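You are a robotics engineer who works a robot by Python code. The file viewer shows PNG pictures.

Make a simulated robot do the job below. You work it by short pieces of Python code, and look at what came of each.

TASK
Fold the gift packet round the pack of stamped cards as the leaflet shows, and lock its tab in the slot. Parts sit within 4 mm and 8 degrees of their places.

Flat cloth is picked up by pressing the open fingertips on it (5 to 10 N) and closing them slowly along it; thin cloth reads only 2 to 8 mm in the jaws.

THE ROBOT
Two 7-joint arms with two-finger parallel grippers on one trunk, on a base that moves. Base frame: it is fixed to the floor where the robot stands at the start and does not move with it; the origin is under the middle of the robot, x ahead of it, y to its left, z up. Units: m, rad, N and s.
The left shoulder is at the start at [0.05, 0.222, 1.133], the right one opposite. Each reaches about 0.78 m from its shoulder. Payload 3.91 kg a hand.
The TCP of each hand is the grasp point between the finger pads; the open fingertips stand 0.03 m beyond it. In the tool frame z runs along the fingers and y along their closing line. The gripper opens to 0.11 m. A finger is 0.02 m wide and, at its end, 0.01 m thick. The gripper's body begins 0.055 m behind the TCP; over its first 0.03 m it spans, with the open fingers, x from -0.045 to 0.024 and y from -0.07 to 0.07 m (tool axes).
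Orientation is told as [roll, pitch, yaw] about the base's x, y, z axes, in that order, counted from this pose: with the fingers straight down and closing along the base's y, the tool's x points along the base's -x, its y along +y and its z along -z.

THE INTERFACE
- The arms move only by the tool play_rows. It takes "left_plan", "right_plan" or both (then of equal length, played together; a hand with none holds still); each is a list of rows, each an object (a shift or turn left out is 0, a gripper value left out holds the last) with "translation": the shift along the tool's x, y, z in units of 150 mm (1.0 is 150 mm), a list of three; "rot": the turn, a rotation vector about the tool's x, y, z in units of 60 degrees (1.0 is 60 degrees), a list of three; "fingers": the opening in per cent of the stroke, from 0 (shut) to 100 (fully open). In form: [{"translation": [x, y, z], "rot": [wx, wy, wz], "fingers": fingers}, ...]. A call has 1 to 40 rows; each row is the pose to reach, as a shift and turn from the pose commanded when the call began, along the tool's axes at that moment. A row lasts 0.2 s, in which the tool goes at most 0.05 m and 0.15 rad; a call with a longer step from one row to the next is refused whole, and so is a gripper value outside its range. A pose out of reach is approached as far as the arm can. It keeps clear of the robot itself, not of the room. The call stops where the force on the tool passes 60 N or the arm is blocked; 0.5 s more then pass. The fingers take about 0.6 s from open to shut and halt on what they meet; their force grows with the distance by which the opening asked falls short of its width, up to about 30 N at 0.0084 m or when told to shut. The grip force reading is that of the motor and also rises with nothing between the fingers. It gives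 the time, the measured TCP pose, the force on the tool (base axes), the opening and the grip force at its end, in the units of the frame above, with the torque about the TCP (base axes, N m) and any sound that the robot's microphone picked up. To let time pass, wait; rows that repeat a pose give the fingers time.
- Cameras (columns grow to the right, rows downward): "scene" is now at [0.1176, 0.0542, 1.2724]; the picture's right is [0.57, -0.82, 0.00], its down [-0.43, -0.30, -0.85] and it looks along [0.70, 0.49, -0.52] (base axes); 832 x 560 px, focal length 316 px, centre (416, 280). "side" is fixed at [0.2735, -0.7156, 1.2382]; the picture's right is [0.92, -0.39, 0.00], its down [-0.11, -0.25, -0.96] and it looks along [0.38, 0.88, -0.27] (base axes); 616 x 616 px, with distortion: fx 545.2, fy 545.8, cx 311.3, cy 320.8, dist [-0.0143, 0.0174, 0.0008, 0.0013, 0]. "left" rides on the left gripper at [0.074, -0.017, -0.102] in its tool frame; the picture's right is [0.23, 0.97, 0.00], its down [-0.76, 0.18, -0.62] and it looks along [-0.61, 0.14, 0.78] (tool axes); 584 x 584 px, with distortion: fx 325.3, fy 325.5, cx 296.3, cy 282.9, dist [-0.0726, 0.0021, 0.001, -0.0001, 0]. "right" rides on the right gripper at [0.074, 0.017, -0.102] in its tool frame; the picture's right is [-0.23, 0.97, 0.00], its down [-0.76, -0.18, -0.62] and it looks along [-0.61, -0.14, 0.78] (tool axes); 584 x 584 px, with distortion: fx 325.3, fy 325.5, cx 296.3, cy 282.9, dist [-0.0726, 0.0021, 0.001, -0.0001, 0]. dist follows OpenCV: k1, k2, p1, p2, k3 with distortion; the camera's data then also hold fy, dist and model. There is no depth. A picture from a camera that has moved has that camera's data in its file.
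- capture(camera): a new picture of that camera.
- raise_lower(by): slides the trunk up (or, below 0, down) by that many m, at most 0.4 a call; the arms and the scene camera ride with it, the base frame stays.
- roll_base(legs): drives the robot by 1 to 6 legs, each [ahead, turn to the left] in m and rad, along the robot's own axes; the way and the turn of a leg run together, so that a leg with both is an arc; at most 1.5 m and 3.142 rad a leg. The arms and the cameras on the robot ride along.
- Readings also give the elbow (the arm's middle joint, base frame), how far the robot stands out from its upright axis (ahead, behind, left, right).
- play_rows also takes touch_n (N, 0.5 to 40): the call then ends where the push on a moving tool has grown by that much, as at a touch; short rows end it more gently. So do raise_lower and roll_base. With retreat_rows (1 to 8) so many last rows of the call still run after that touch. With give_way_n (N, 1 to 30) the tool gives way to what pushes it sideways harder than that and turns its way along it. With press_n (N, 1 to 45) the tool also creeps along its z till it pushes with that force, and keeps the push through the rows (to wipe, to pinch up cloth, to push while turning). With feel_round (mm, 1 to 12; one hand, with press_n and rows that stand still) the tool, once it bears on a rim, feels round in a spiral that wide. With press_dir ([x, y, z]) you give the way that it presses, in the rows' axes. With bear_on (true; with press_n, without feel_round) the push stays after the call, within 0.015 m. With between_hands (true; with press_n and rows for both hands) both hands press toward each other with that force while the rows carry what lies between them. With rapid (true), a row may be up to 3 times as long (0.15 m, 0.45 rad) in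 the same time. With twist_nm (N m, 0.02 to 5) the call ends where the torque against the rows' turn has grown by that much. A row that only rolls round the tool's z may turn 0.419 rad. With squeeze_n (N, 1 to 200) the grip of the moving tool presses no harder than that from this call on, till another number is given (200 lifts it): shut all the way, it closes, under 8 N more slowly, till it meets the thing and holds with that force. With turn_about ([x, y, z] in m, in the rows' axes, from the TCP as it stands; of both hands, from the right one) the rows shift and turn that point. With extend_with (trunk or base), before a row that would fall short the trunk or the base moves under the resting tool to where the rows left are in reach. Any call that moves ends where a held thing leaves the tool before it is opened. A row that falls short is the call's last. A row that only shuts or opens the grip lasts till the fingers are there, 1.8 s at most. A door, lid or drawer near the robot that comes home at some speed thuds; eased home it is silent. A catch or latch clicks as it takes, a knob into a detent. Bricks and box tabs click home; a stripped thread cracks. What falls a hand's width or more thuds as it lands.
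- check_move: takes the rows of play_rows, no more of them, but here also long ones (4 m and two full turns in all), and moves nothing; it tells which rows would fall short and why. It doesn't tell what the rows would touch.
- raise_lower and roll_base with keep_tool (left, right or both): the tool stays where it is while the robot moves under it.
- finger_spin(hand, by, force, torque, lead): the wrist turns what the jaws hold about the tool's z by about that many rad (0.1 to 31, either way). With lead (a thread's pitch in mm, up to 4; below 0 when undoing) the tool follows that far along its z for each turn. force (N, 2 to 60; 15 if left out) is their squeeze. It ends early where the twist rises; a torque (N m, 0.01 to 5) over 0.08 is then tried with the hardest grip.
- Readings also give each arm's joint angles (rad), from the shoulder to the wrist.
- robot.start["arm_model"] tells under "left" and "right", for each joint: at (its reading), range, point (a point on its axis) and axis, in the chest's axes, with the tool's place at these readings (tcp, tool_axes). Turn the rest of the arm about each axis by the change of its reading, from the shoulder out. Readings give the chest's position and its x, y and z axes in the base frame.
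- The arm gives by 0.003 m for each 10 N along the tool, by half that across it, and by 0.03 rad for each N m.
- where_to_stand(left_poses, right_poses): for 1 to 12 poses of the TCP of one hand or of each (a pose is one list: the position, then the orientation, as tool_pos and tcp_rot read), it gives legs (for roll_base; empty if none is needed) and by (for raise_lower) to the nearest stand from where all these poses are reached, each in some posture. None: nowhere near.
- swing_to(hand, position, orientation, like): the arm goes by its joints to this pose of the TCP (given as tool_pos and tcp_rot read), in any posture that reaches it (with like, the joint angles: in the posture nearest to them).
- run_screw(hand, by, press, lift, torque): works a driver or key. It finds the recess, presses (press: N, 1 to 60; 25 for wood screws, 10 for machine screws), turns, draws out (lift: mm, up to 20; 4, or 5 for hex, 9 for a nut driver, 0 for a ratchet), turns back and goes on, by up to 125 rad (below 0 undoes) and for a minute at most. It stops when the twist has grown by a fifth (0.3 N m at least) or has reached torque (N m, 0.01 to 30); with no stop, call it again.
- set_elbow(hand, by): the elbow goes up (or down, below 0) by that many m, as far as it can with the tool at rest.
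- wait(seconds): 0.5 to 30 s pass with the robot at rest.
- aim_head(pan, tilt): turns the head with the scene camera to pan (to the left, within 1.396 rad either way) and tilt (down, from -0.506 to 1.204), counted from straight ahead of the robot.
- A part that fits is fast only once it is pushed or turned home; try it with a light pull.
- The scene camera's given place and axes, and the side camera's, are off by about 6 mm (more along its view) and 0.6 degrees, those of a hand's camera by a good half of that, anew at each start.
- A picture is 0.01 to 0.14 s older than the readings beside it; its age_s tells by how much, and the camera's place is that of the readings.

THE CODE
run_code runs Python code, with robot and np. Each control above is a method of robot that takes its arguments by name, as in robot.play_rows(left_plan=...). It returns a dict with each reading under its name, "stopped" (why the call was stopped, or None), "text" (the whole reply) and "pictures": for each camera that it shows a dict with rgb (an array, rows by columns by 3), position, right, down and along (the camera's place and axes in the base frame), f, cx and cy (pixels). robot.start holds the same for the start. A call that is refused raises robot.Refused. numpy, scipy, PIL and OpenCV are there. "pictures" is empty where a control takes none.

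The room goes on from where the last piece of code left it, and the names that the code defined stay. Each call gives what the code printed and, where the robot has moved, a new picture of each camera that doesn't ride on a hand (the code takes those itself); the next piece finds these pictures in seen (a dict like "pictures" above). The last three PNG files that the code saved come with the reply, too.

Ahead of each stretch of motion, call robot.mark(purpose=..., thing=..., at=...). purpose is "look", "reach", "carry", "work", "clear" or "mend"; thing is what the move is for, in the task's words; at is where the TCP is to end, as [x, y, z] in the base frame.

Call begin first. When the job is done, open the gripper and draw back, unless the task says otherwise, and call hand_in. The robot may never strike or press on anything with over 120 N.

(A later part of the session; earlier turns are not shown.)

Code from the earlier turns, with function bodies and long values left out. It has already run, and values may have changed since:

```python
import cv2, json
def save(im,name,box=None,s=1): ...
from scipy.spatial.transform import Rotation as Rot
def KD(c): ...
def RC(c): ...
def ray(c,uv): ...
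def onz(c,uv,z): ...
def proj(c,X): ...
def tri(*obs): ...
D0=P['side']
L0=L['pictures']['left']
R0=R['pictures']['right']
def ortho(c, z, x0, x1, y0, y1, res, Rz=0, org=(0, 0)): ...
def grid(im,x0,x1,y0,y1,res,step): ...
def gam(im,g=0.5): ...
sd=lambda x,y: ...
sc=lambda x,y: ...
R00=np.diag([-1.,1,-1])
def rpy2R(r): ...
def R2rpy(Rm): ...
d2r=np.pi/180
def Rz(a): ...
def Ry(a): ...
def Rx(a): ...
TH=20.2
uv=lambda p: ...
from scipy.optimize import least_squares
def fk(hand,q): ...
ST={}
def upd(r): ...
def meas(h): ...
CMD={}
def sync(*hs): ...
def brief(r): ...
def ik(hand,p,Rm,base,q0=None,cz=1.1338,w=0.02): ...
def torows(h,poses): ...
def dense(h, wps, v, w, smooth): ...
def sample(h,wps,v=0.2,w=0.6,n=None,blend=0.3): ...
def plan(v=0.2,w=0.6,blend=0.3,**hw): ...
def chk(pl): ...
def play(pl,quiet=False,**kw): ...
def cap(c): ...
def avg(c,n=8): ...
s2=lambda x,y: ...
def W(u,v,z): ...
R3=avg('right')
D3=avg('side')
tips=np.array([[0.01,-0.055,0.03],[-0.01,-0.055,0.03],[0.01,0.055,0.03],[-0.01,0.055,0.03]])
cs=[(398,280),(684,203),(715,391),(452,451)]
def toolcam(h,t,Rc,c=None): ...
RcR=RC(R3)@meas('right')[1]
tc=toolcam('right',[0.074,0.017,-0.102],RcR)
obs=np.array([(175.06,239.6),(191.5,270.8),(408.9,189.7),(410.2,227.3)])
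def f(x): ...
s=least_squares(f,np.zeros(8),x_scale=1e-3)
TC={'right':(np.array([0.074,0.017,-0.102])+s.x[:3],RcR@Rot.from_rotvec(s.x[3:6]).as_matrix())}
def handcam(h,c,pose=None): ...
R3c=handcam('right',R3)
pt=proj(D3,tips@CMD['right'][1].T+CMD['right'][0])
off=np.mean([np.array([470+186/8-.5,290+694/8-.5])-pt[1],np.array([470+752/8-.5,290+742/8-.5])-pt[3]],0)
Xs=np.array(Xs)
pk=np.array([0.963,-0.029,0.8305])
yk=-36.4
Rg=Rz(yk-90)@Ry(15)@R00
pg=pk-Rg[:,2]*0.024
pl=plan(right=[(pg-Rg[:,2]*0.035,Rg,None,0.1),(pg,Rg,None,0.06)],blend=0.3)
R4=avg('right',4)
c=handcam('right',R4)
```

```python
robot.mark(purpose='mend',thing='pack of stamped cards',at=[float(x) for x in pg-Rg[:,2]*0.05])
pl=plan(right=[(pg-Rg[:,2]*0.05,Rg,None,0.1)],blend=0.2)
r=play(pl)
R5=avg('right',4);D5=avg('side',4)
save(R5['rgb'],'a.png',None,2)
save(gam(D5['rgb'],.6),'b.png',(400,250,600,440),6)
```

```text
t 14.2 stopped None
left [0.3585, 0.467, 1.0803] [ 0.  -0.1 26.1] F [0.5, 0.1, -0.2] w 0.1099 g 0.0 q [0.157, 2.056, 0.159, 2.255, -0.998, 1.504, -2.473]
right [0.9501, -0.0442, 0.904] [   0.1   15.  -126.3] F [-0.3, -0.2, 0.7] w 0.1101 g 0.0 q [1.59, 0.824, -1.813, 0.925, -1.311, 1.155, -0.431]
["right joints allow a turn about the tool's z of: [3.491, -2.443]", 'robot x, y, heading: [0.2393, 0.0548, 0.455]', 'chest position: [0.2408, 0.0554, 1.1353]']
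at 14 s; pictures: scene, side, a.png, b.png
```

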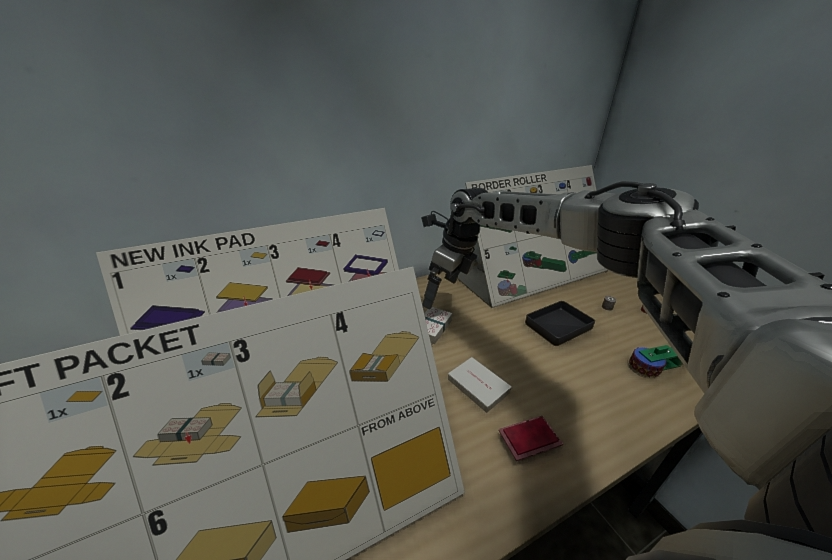

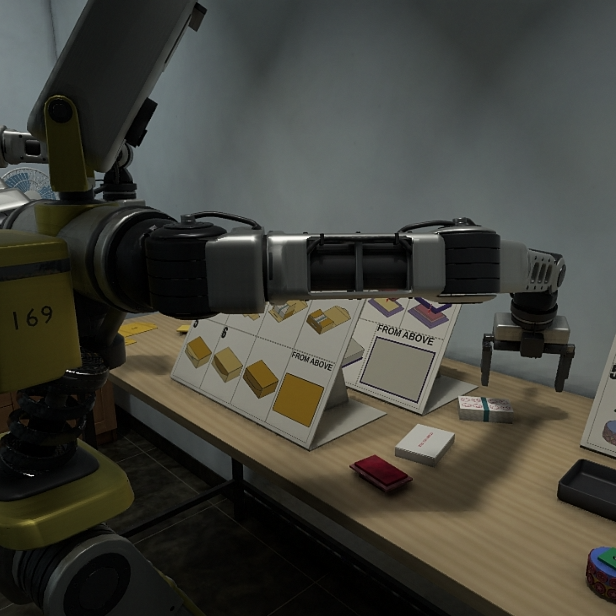

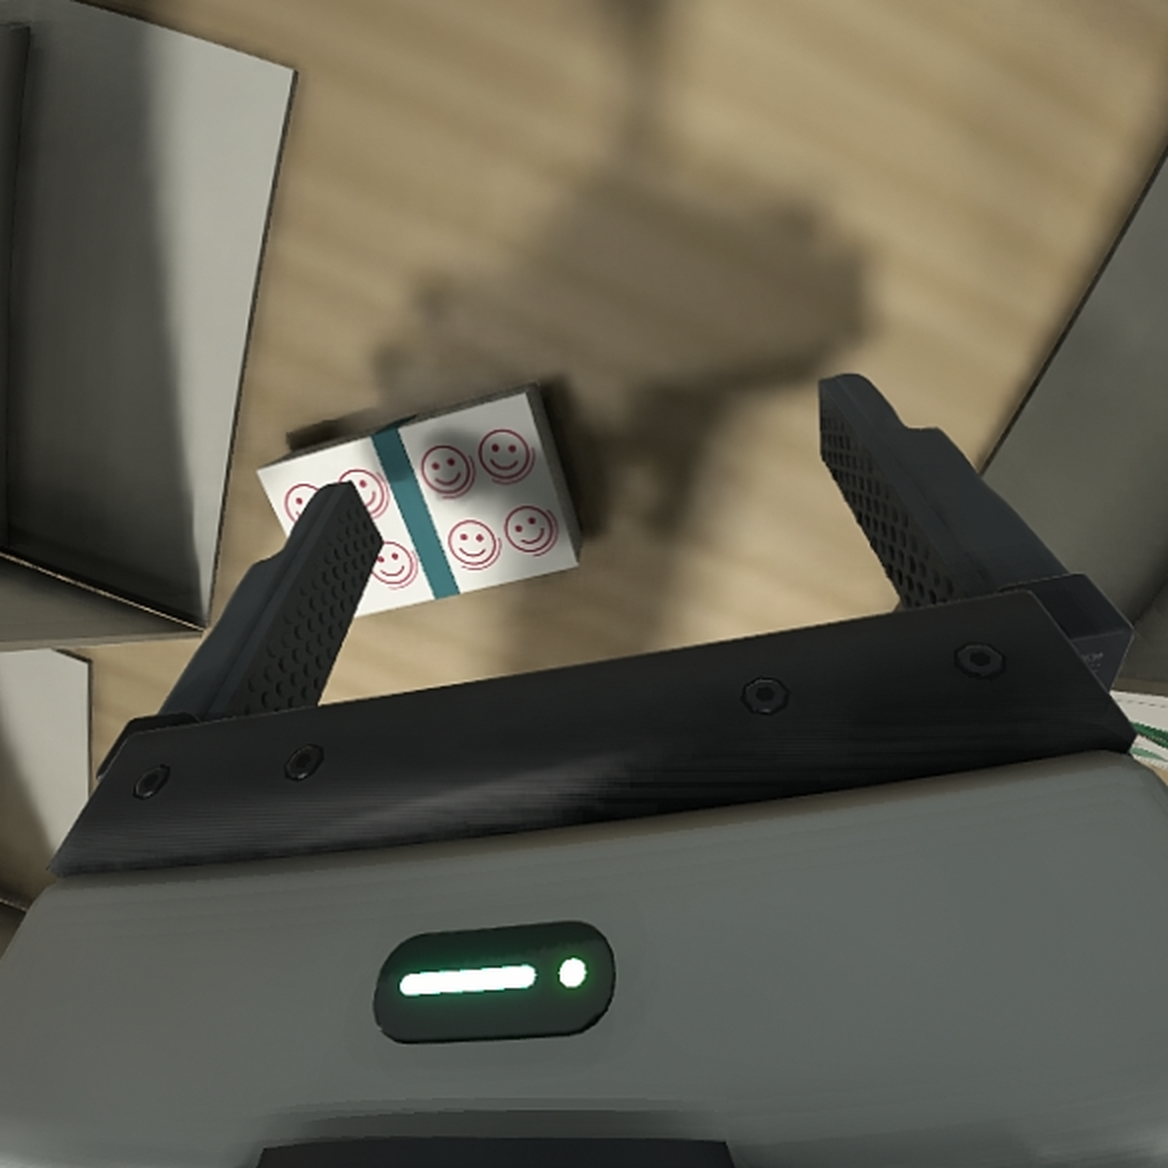

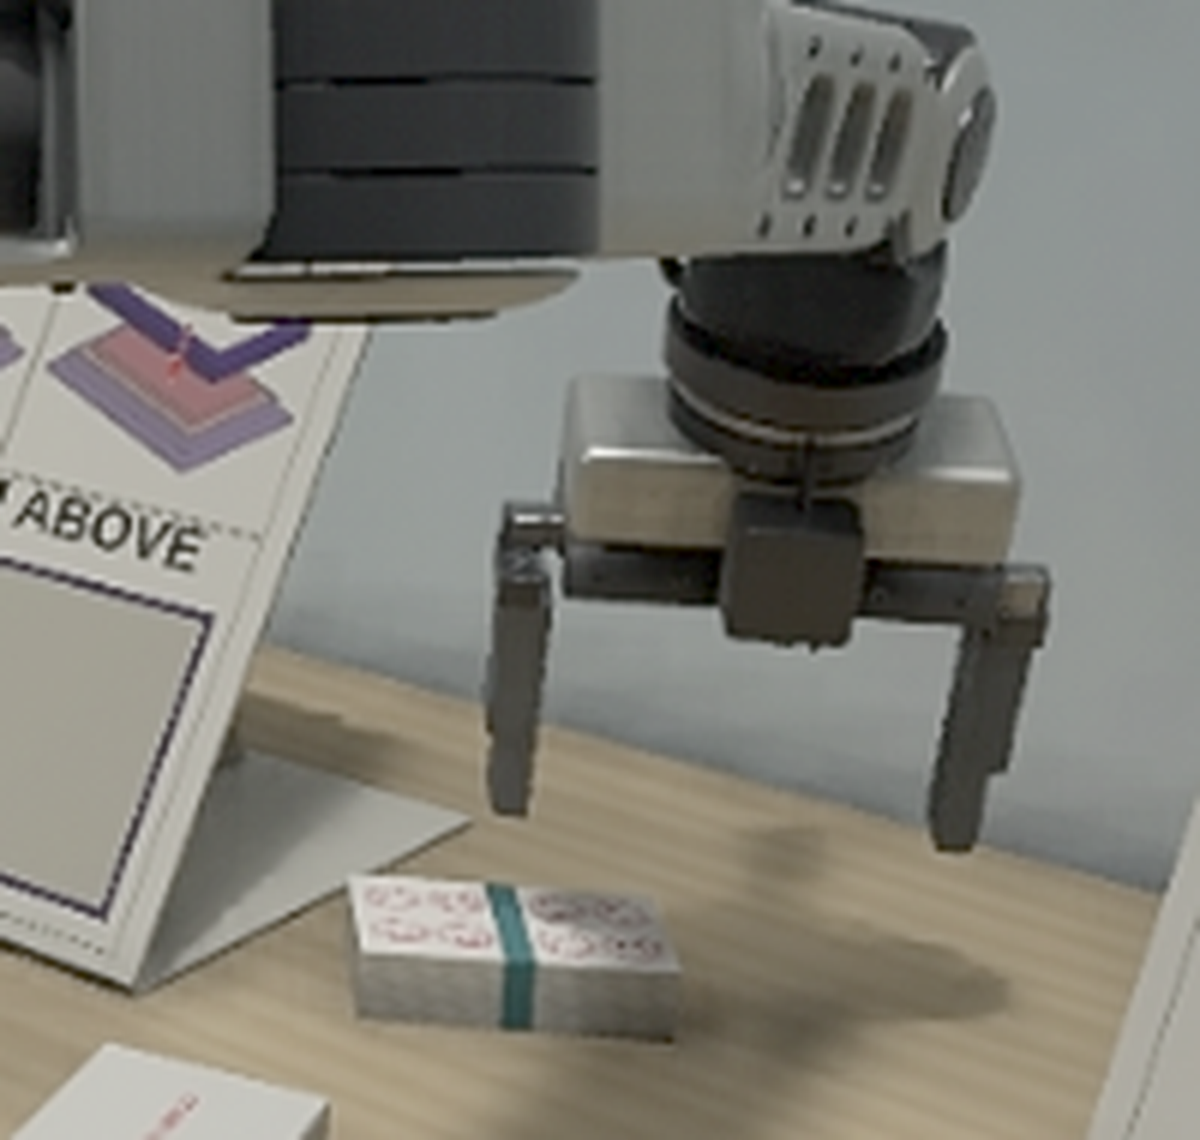

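```python
R5c=handcam('right',R5)
X=np.array([onz(R5c,(np.array(c)-0.5)/2,0.8394) for c in[(257,469),(526,391),(578,567)]])
ctr=(X[0]+X[2])/2;yk=np.degrees(np.arctan2(*(X[1]-X[0])[1::-1]));print(X,ctr,uv(ctr),yk,np.linalg.norm(X[1]-X[0]),np.linalg.norm(X[2]-X[1]),np.degrees(np.arctan2(*(X[1]-X[2])[1::-1])))
e0=onz(R5c,(207/2,630/2),0.819);e1=onz(R5c,(297/2,70/2),0.819);print('leaf corner',uv(e0),uv(e1))
print(tri((R5c,(207/2,630/2)),(D0,np.array([400+133/6-.5,250+993/6-.5])-off)))
def box(x0,x1,y0,y1,z0,z1,n=5):
    g=np.array(np.meshgrid(np.linspace(x0,x1,n),np.linspace(y0,y1,n),np.linspace(z0,z1,n))).reshape(3,-1).T;return g
def handpts(h,w):
    sy=1 if h=='right' else -1
    th=np.linspace(0,2*np.pi,16,endpoint=False)
    cyl=np.array([[0.038*np.cos(t),0.038*np.sin(t),z] for t in th for z in(-0.12,-0.15,-0.19,-0.225)])
    return np.vstack([box(-.01,.01,w/2,w/2+.01,0,.03,3),box(-.01,.01,-w/2-.01,-w/2,0,.03,3),box(-.011,.011,w/2,w/2+.017,-.075,0,4),box(-.011,.011,-w/2-.017,-w/2,-.075,0,4),
      box(-.024,.024,-.058,.058,-.11,-.055),box(-.045,-.02,-.02,.02,-.09,-.055,3),box(.055,.105,sy*.017-.025,sy*.017+.025,-.135,-.085,3),cyl])
for tilt in(15,25):
  for w in(0.11,0.102):
    Rn=Rz(yk-90)@Ry(tilt)@R00;pn=np.array([ctr[0],ctr[1],0.8305])-Rn[:,2]*0.024
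    for back in(0,0.02,0.04):
        Q=(handpts('right',w)@Rn.T+pn-Rn[:,2]*back)@Rz(TH)
        u0=uv(e0)[0];dpl=((Q[:,0]-u0)*0.265-(Q[:,2]-0.818)*0.131)/np.hypot(.265,.131);dv=np.maximum(0,uv(e0)[1]-Q[:,1])
        print(tilt,w,back,'min clearance',np.hypot(dpl,dv).min().round(4),'max v',Q[:,1].max().round(4))
```

```text
[[ 0.882   0.0313  0.8394]
 [ 0.9537 -0.0166  0.8394]
 [ 0.9228 -0.0617  0.8394]] [ 0.9024 -0.0152  0.8394] [ 0.8417 -0.3259] -33.738009404512944 0.08615871389684052 0.054636954198780535 55.65893012694097
leaf corner [ 0.7576 -0.256 ] [ 0.9462 -0.2555]
(array([0.7962, 0.0232, 0.8178]), [0.0020112471744763143, 0.002011247174476294])
15 0.11 0 min clearance 0.0152 max v -0.2651
15 0.11 0.02 min clearance 0.0165 max v -0.2681
15 0.11 0.04 min clearance 0.0152 max v -0.2712
15 0.102 0 min clearance 0.0191 max v -0.2683
15 0.102 0.02 min clearance 0.0193 max v -0.2713
15 0.102 0.04 min clearance 0.0185 max v -0.2744
25 0.11 0 min clearance 0.0182 max v -0.2665
25 0.11 0.02 min clearance 0.0178 max v -0.2715
25 0.11 0.04 min clearance 0.0233 max v -0.2764
25 0.102 0 min clearance 0.0217 max v -0.2697
25 0.102 0.02 min clearance 0.0215 max v -0.2747
25 0.102 0.04 min clearance 0.0257 max v -0.2797
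at 14 s; pictures: none, as the robot has not moved
```

```python
yk=-34.0;pk=np.array([ctr[0],ctr[1],0.8305]);Rg=Rz(yk-90)@Ry(15)@R00;pg=pk-Rg[:,2]*0.024
robot.mark(purpose='reach',thing='pack of stamped cards',at=[float(x) for x in pg])
pl=plan(right=[(pg-Rg[:,2]*0.042,Rg,0.105,0.1),(pg-Rg[:,2]*0.024,Rg,None,0.06)],blend=0.3)
r=play(pl)
R6=avg('right',2);c=handcam('right',R6)
def packcorners(ctr,yk,z): return np.array([[-.04375,.027,0],[.04375,.027,0],[.04375,-.027,0],[-.04375,-.027,0]])@Rz(yk).T+[ctr[0],ctr[1],z]
def overlay(c,polys,s=2,box_=None,g=1):
    im=cv2.resize(gam(c['rgb'],g) if g!=1 else c['rgb'],None,fx=s,fy=s,interpolation=cv2.INTER_CUBIC)
    for Pn in polys:
        Pn=np.array(Pn);Pn=np.vstack([np.linspace(Pn[i-1],Pn[i],6) for i in range(len(Pn))])
        cv2.polylines(im,[np.round(((proj(c,Pn)+.5)*s-.5)*16).astype(np.int32)],True,(0,0,255),1,cv2.LINE_AA,4)
    if box_: im=im[box_[1]*s:box_[3]*s,box_[0]*s:box_[2]*s]
    return im
save(overlay(c,[packcorners(ctr,yk,0.8394)]),'a.png')
```

```text
t 16.1 stopped None
left [0.3586, 0.467, 1.0801] [ 0.  -0.1 26.1] F [0.1, -0.3, 0.5] w 0.1099 g 0.0 q [0.157, 2.056, 0.159, 2.255, -0.998, 1.504, -2.473]
right [0.895, -0.0258, 0.8782] [  -0.2   14.9 -124.2] F [0.2, -0.2, -0.3] w 0.1047 g 0.0 q [1.614, 0.946, -1.895, 1.288, -1.403, 1.047, -0.222]
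["right joints allow a turn about the tool's z of: [3.316, -2.793]", 'robot x, y, heading: [0.2393, 0.0548, 0.455]', 'chest position: [0.2409, 0.0554, 1.1351]']
at 16 s; pictures: scene, side, a.png
```

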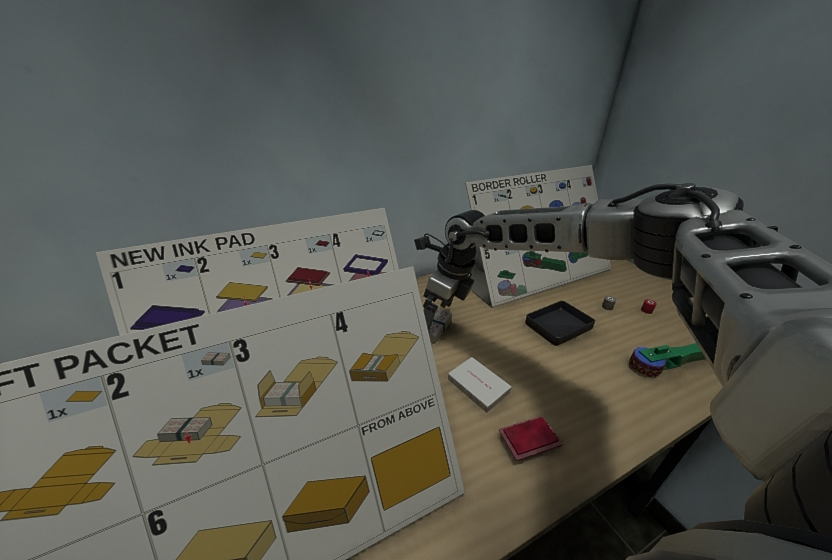

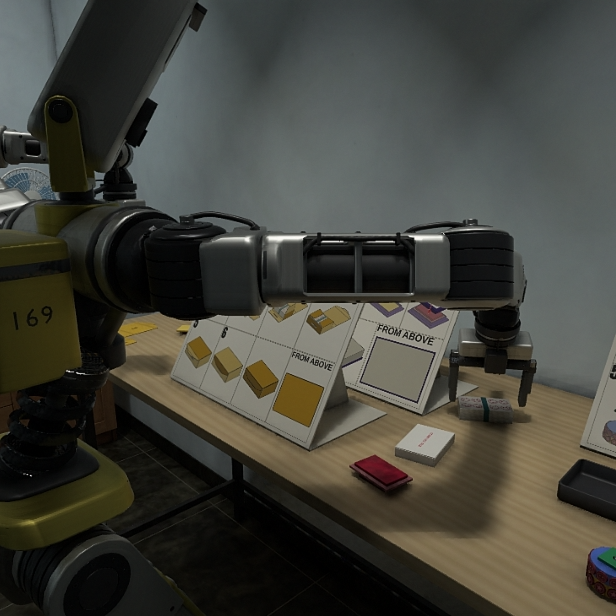

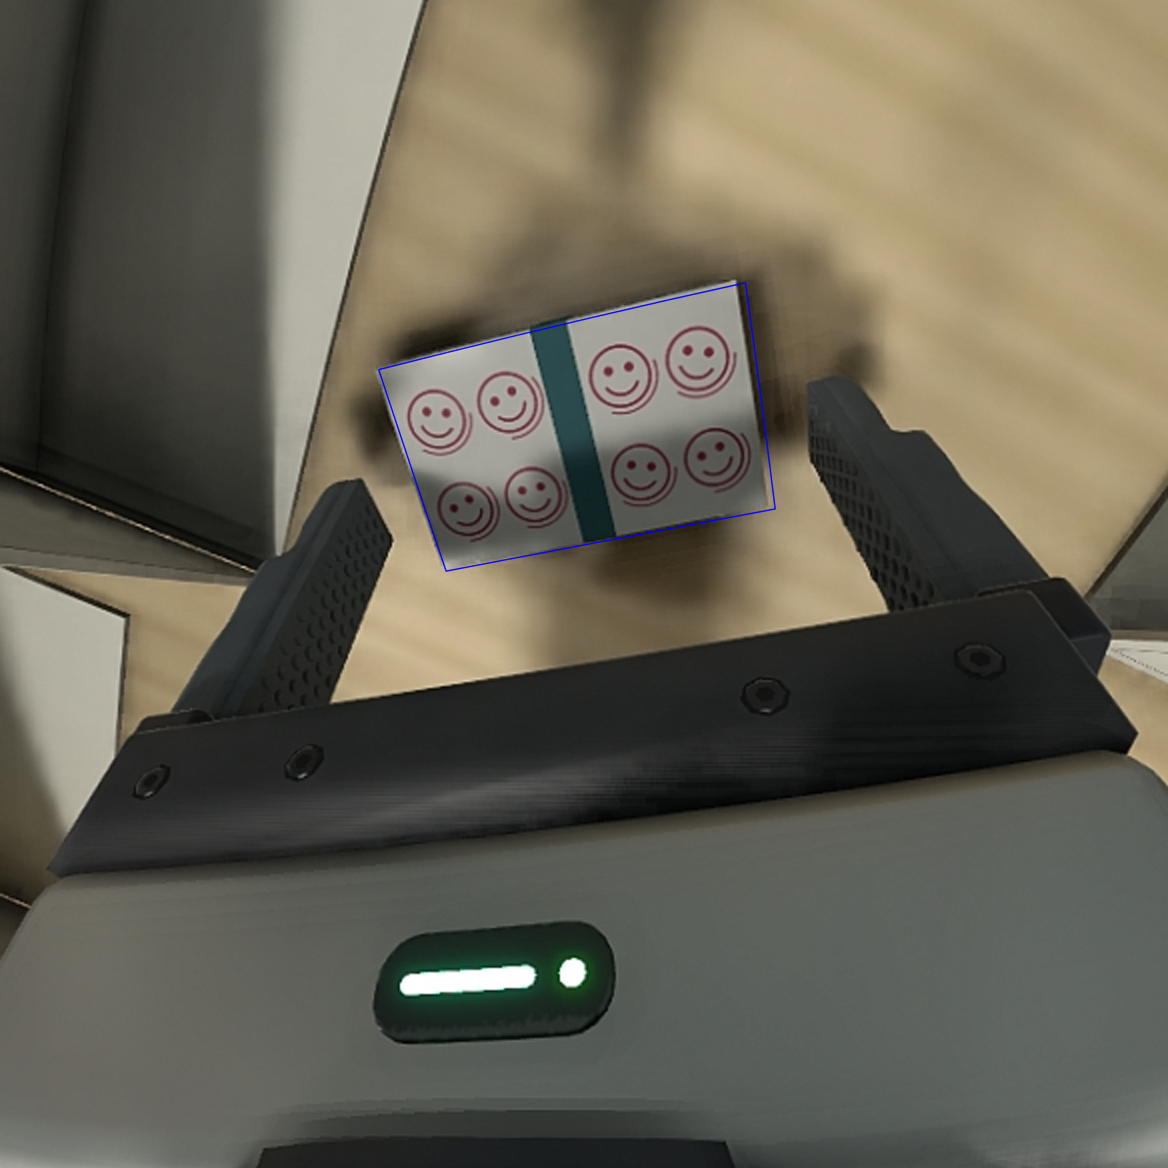

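```python
pg=pg-Rg[:,1]*0.0008
r=play(plan(right=[(pg,Rg,None,0.025)],blend=0.2),touch_n=6)
if not r['stopped']:
    r=play({'right':[(pg,Rg,0.0)]},squeeze_n=15)
R7=avg('right',2);c=handcam('right',R7)
save(overlay(c,[packcorners(ctr,yk,0.8394)]),'a.png')
```

```text
t 17.7 stopped None
left [0.3586, 0.467, 1.0801] [ 0.  -0.1 26.1] F [-0.6, 0.4, -0.1] w 0.1099 g 0.0 q [0.157, 2.056, 0.159, 2.255, -0.998, 1.504, -2.473]
right [0.8979, -0.0201, 0.8539] [  -0.2   14.9 -124.2] F [-0.2, 0.2, 0.1] w 0.1047 g 0.0 q [1.559, 0.908, -1.894, 1.236, -1.4, 1.002, -0.237]
["right joints allow a turn about the tool's z of: [3.316, -2.793]", 'robot x, y, heading: [0.2393, 0.0548, 0.455]', 'chest position: [0.2409, 0.0554, 1.1351]']
t 18.9 stopped None
left [0.3587, 0.467, 1.0801] [ 0.  -0.1 26.1] F [-0.2, -0.4, 0.0] w 0.1099 g 0.1 q [0.157, 2.056, 0.159, 2.255, -0.998, 1.504, -2.473]
right [0.8981, -0.0201, 0.8539] [  -0.2   14.9 -124.2] F [0.5, 0.8, -0.2] w 0.0875 g 14.6 q [1.559, 0.906, -1.894, 1.236, -1.4, 1.002, -0.237]
["right joints allow a turn about the tool's z of: [3.316, -2.793]", 'robot x, y, heading: [0.2393, 0.0548, 0.455]', 'chest position: [0.2409, 0.0554, 1.1351]']
at 19 s; pictures: scene, side, a.png
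```

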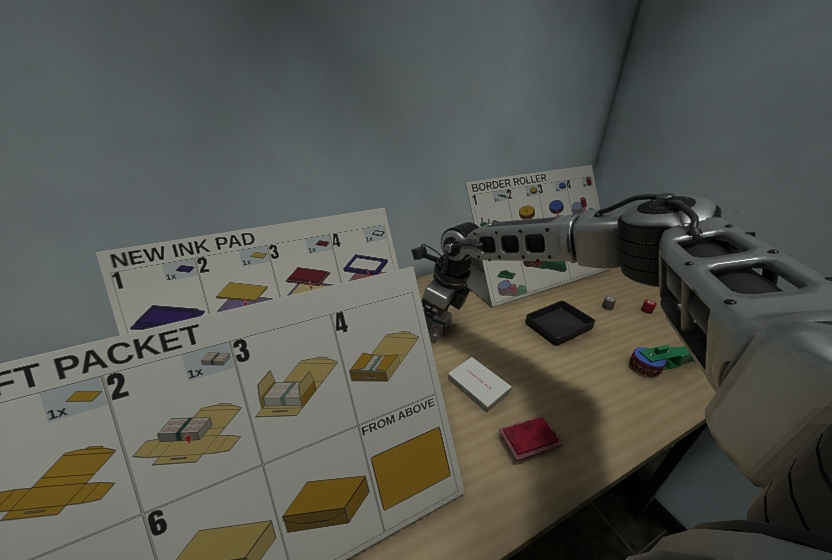

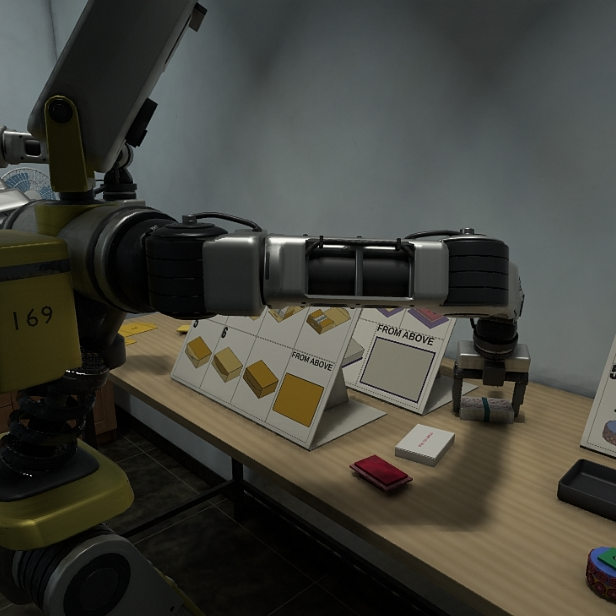

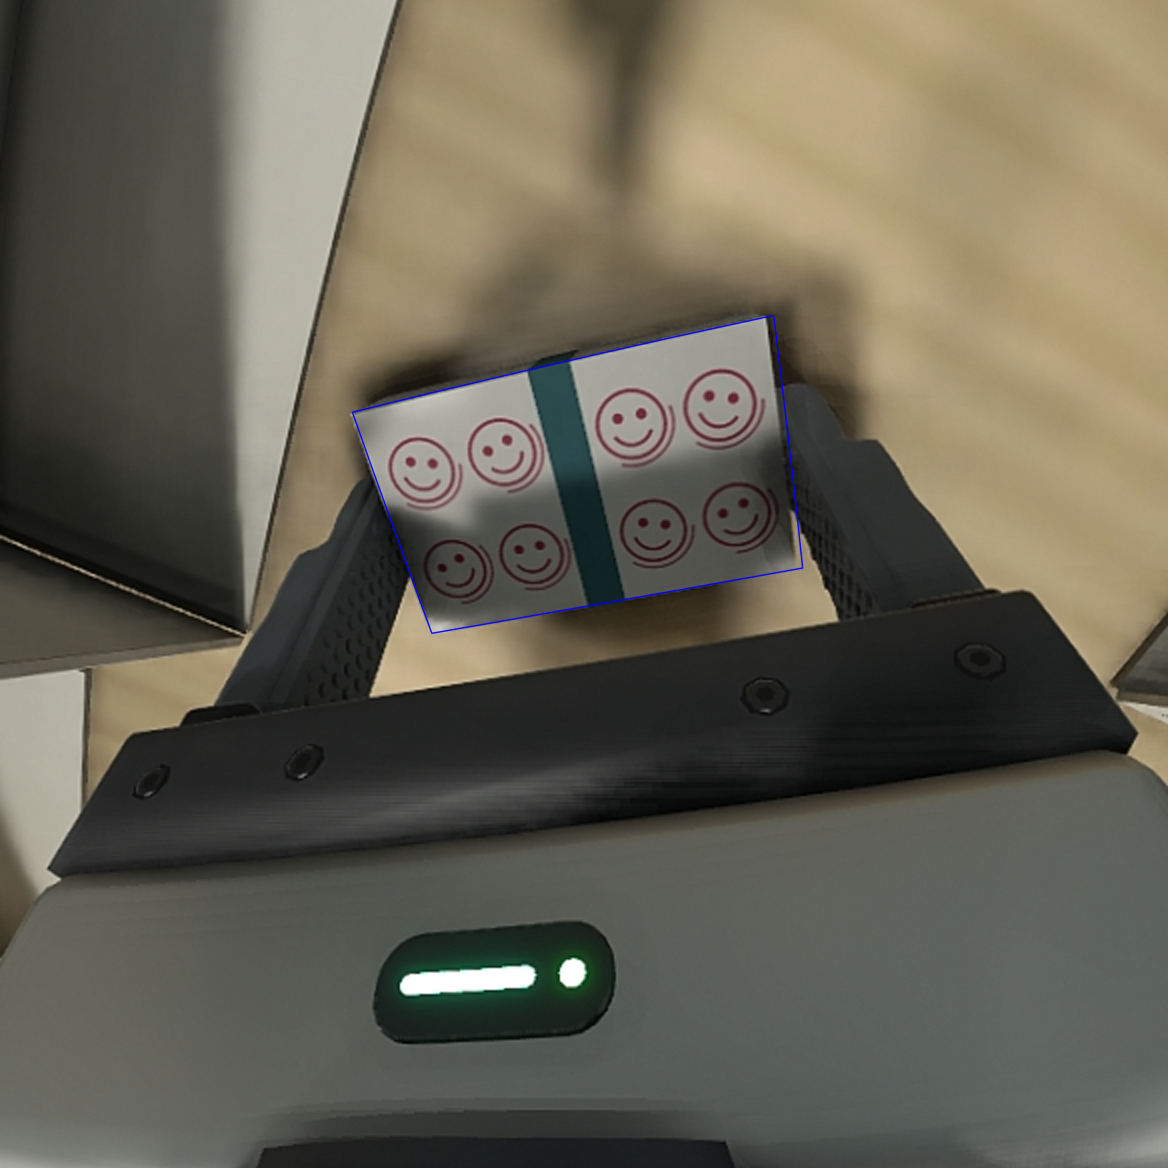

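```python
grip_in_tool=Rg.T@(np.array([ctr[0],ctr[1],0.8394])-pg)
Rc_=Rz(26+180)@Ry(15)@R00
wps=[(pg+W(-0.005,-0.012,0.035),Rg,None,0.12),(W(0.76,-0.39,0.99),Rz(-135)@Ry(15)@R00),(W(0.62,-0.33,1.13),Rz(-148)@Ry(15)@R00),(W(0.56,-0.17,1.15),Rc_)]
pl=plan(right=wps,v=0.22,blend=0.6)
r=chk(pl)
robot.mark(purpose='carry',thing='pack of stamped cards',at=[float(x) for x in wps[-1][0]])
if 'every row' in r['text']:
    r=play(pl)
    r=upd(robot.aim_head(pan=1.3,tilt=0.6))
    S3=avg('scene',3);save(gam(S3['rgb']),'a.png',None,1.6)
```

```text
n 17 every row is in reach
t 22.8 stopped None
left [0.3586, 0.4669, 1.08] [ 0.  -0.1 26.1] F [-0.8, 0.5, -0.3] w 0.1099 g 0.0 q [0.157, 2.058, 0.162, 2.251, -0.993, 1.508, -2.475]
right [0.5838, 0.0337, 1.1506] [  -0.1   14.9 -154. ] F [0.2, -0.6, -0.5] w 0.0875 g 15.0 q [2.382, 0.909, -1.59, 2.253, -1.044, 1.674, 1.367]
["right joints allow a turn about the tool's z of: [1.745, -4.538]", 'robot x, y, heading: [0.2393, 0.0548, 0.455]', 'chest position: [0.2412, 0.0561, 1.1335]']
at 25 s; pictures: scene, side, a.png
```

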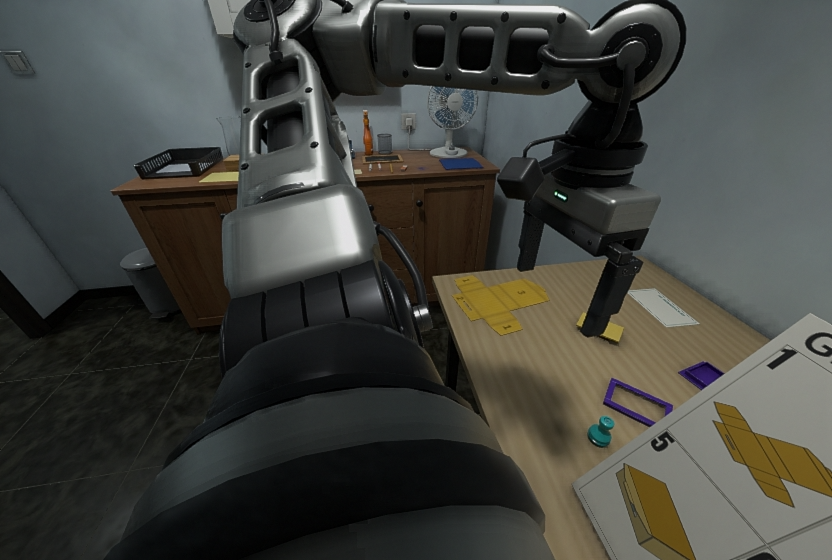

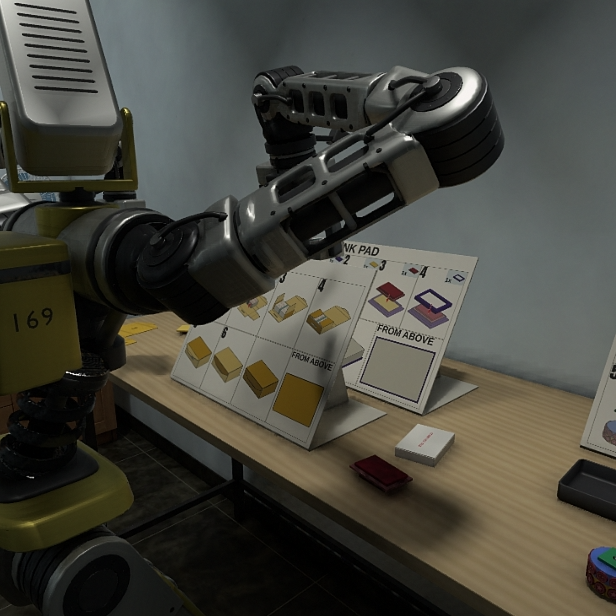

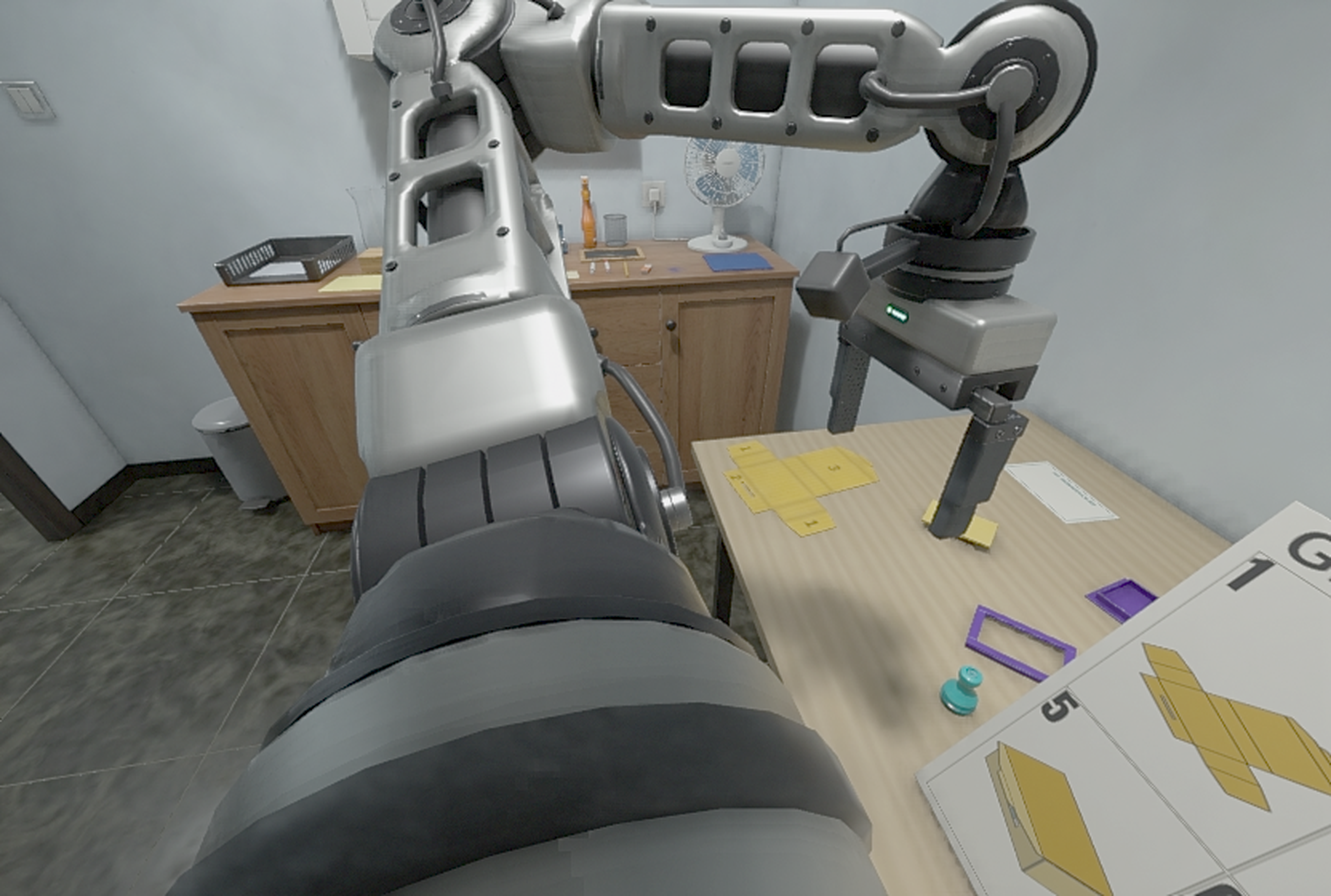

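```python
L3=avg('left',6)
save(L3['rgb'],'a.png',(110,170,230,280),9)
save(L3['rgb'],'b.png',(385,220,505,330),9)
save(L3['rgb'],'c.png',(395,170,584,330),7)
print(ST['stands out'],ST['right_elbow'])
```

```text
[0.365, 0.293, 0.558, 0.504] [0.6044, -0.2624, 1.2743]
at 25 s; pictures: a.png, b.png, c.png
```

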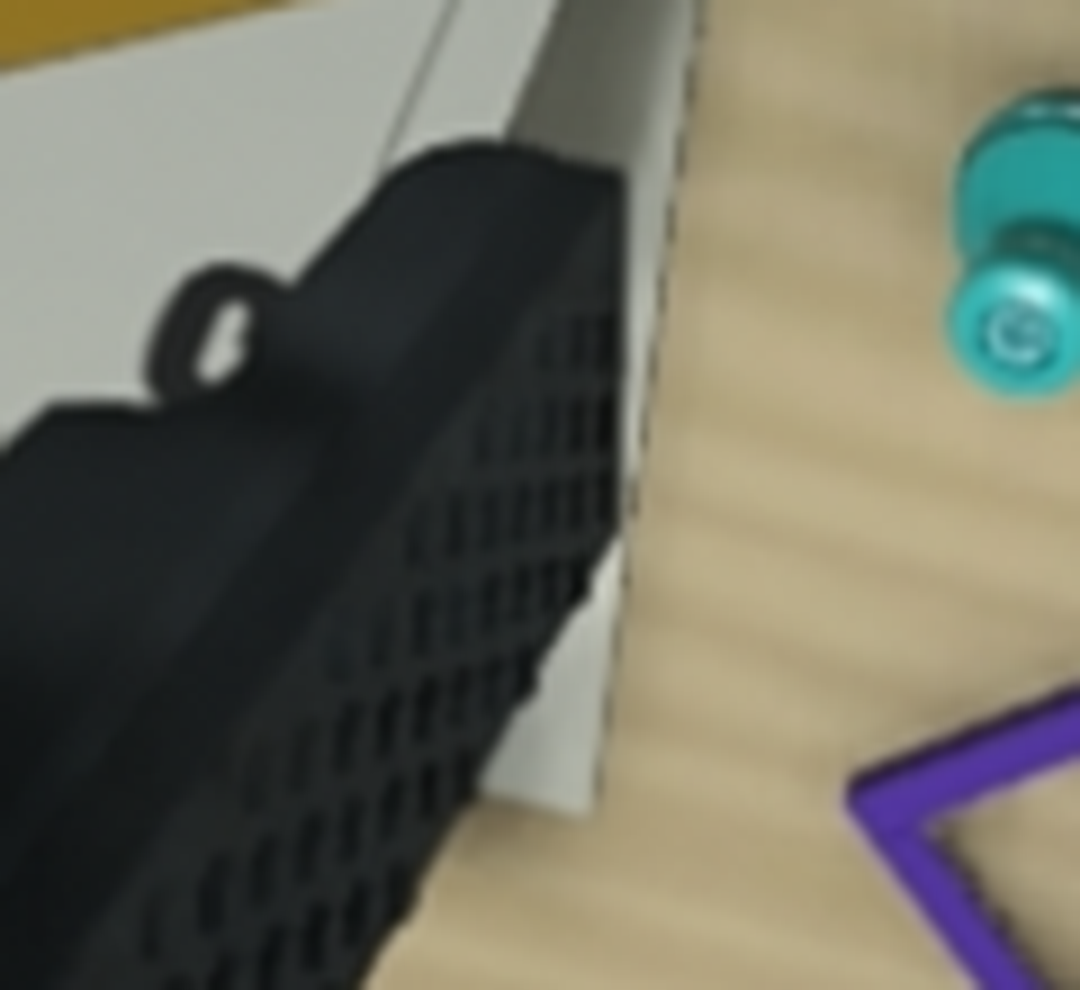

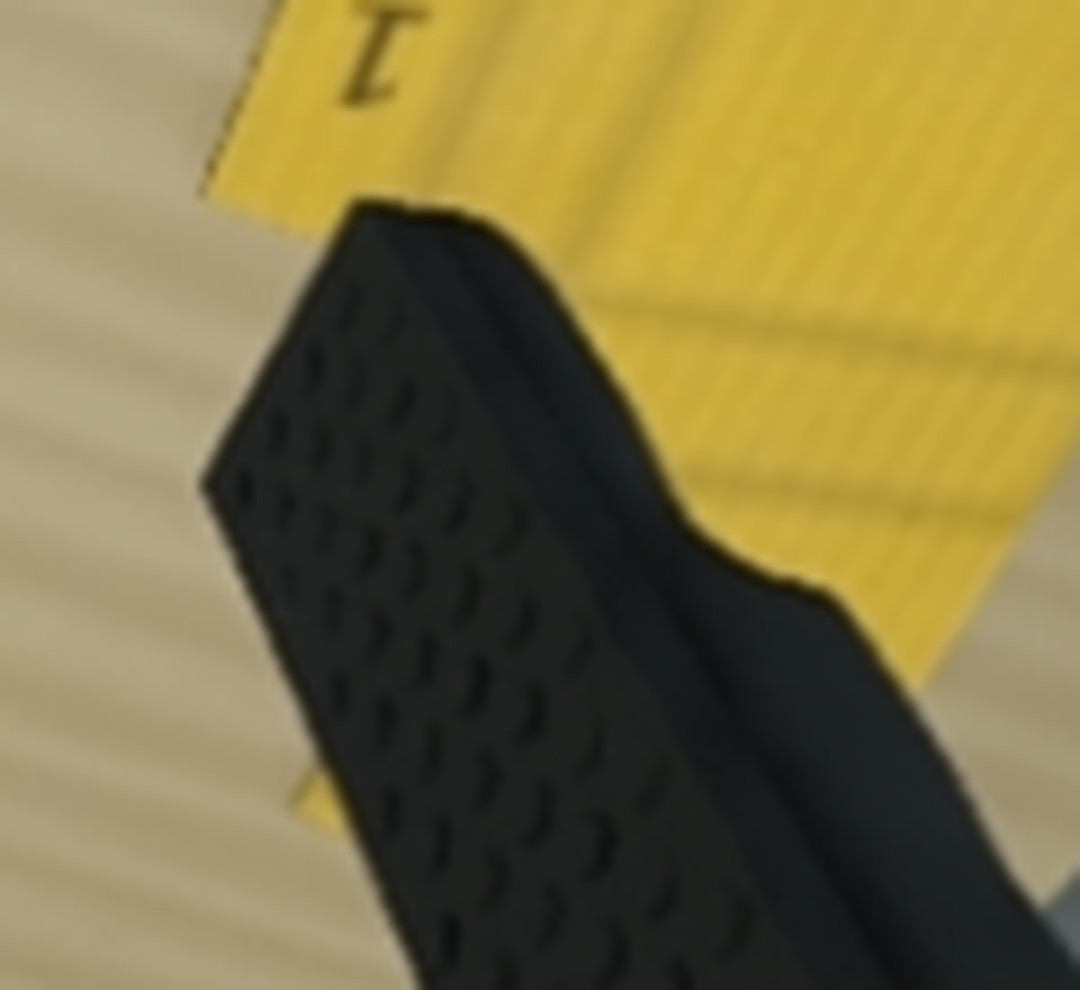

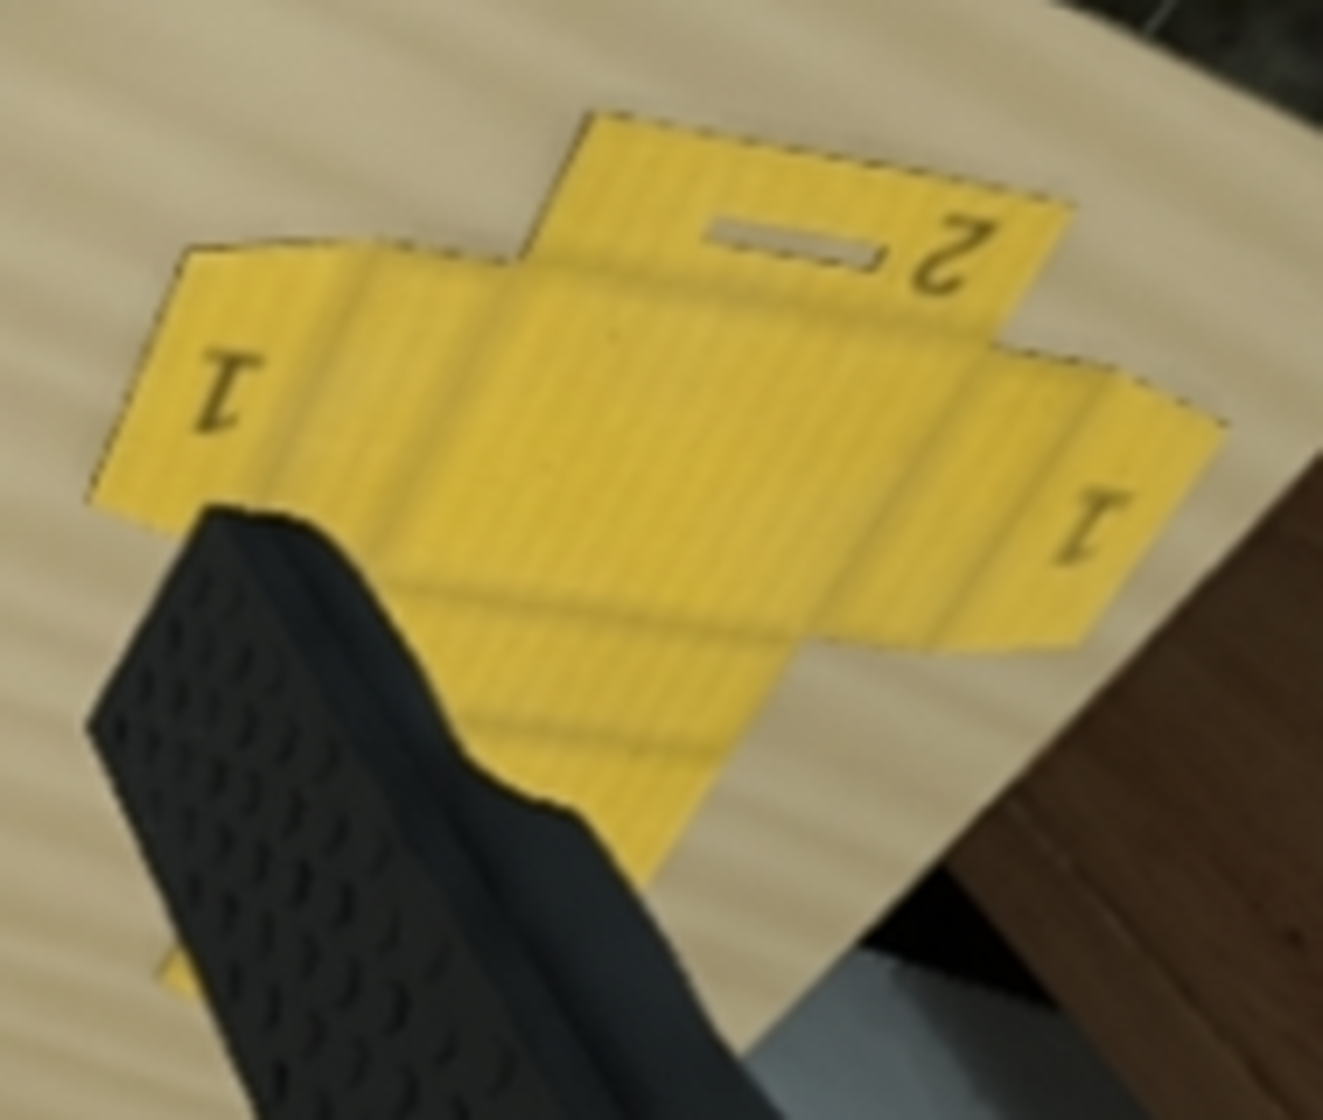

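```python
RcL=RC(L3)@meas('left')[1]
obsL=np.array([(110+627/9-.5,170+172/9-.5),(110+619/9-.5,170+520/9-.5),(385+358/9-.5,220+198/9-.5),(385+199/9-.5,220+484/9-.5)])
def f(x):
    T=tips.copy();T[:,1]=np.sign(T[:,1])*(0.055+x[6]);T[:,0]=np.sign(T[:,0])*(0.01+x[7])
    c=toolcam('left',np.array([0.074,-0.017,-0.102])+x[:3],RcL@Rot.from_rotvec(x[3:6]).as_matrix())
    return np.r_[(proj(c,T)-obsL).ravel()/0.7,x[:3]/0.003,x[3:6]/0.005,x[6]/0.0007,x[7]/0.001]
s=least_squares(f,np.zeros(8),x_scale=1e-3);print(s.x,s.fun)
TC['left']=(np.array([0.074,-0.017,-0.102])+s.x[:3],RcL@Rot.from_rotvec(s.x[3:6]).as_matrix())
L3c=handcam('left',L3,meas('left'))
pp=dict(FR=(590,110),FL=(1078,205),nFR=(520,264),nFL=(993,346),wRf=(187,248),wRb=(86,500),wLf=(1230,427),wLb=(1080,645),nBL=(803,640),cRf=(375,241),cLf=(1115,370),cLb=(925,652),bwL=(725,752),lipR=(155,975))
XX={k:onz(L3c,(395+v[0]/7-.5,170+v[1]/7-.5),0.818) for k,v in pp.items()}
bd=XX['wLf']+XX['wLb']-XX['wRf']-XX['wRb'];hd=np.degrees(np.arctan2(bd[1],bd[0]))-90
o=(XX['wLf']+XX['wLb']+XX['wRf']+XX['wRb'])/4;print(o,hd,uv(o))
for k,v in XX.items(): print(k,(Rz(-hd)@(v-o)*1000).round(1))
for n,px in dict(corner=(433,276),).items(): print(n,uv(onz(S3,px,0.818)))
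print('left edge',uv(onz(L3c,(395+1322/7,170+455/7),.818)),uv(onz(L3c,(395+750/7,170+1050/7),.818)),'front',uv(onz(L3c,(395+1055/7,170),.818)),uv(onz(L3c,(395+1322/7,170+130/7),.818)))
def arcs(x,y,h,legs):
    out=[]
    for s_,t in legs:
        for k in range(20):
            h+=t/40;x+=s_/20*np.cos(h);y+=s_/20*np.sin(h);h+=t/40
        out.append((x,y,h))
    return out
base=ST['robot x, y, heading']
goal=np.r_[o[:2]-0.37*np.array([np.cos(hd*d2r),np.sin(hd*d2r)]),hd*d2r];print(goal,uv(goal))
def legs_(x): return [[x[0],x[1]],[x[2],0.],[0.25,x[3]]]
s=least_squares(lambda x:np.r_[(np.array(arcs(*base,legs_(x))[-1])-goal)*100,(x[0]+0.15)],[-0.15,1.3,0.4,-1.2]);legs=legs_(s.x);print(legs)
for a in arcs(*base,legs):print(uv(a),a[2]/d2r-TH)
```

```text
[-0.0022 -0.0026  0.0033 -0.0029  0.0003  0.002   0.0006 -0.0005] [-0.0405 -0.0777  0.1155  0.4143 -0.3326 -0.1428  0.16   -0.2396 -0.7403 -0.8758  1.0891 -0.5869  0.0688  0.3921  0.8041 -0.5402]
[0.3044 0.7445 0.818 ] 31.082608578562372 [0.5427 0.5936]
FR [-60.9 -48.2   0. ]
FL [-60.7  48.4   0. ]
nFR [-32.4 -47.4   0. ]
nFL [-32.5  48.7  -0. ]
wRf [ -25.6 -107.1    0. ]
wRb [  25.6 -107.1    0. ]
wLf [-25.4 106.8   0. ]
wLb [ 25.4 107.4   0. ]
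nBL [33.6 47.6  0. ]
cRf [-32.2 -74.9   0. ]
cLf [-32.3  75.7   0. ]
cLb [32.3 75.   0. ]
bwL [62.2 46.3  0. ]
lipR [138.7 -49.5   0. ]
corner [0.4583 0.7202]
left edge [0.4955 0.7185] [0.6638 0.7191] front [0.4471 0.599 ] [0.4461 0.6635]
[-0.0125  0.5534  0.5425] [0.1793 0.5237]
[[np.float64(-0.15), np.float64(1.6942533989100335)], [np.float64(0.487539530890754), 0.0], [0.25, np.float64(-1.6067595391054867)]]
[ 0.1662 -0.1391] 102.94314886169214
[0.057 0.336] 102.94314886169214
[0.1793 0.5237] 10.882608578562571
at 25 s; pictures: none, as the robot has not moved
```

```python
robot.mark(purpose='carry',thing='pack of stamped cards',at=[0.304,0.7445,0.86])
r=upd(robot.roll_base(legs=[[float(a),float(b)] for a,b in legs]));brief(r);sync()
r=upd(robot.aim_head(pan=0.0,tilt=1.0))
S4=avg('scene',4);L4=avg('left',3);R8=avg('right',3)
save(np.hstack([L4['rgb'],R8['rgb']]),'a.png',None,1.5)
```

```text
t 36.1 stopped None
left [0.0549, 0.9692, 1.0798] [ 0.  -0.2 31.6] F [-0.1, -1.1, 0.5] w 0.1099 g 0.1 q [0.157, 2.058, 0.164, 2.253, -0.995, 1.508, -2.473]
right [0.318, 0.5592, 1.152] [  -0.1   15.  -148.3] F [1.0, -0.1, 0.1] w 0.0875 g 14.8 q [2.381, 0.909, -1.587, 2.251, -1.044, 1.676, 1.367]
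['robot x, y, heading: [-0.0263, 0.5479, 0.546]', 'chest position: [-0.0238, 0.5482, 1.133]', 'cut short: leg 3']
at 38 s; pictures: scene, side, a.png
```

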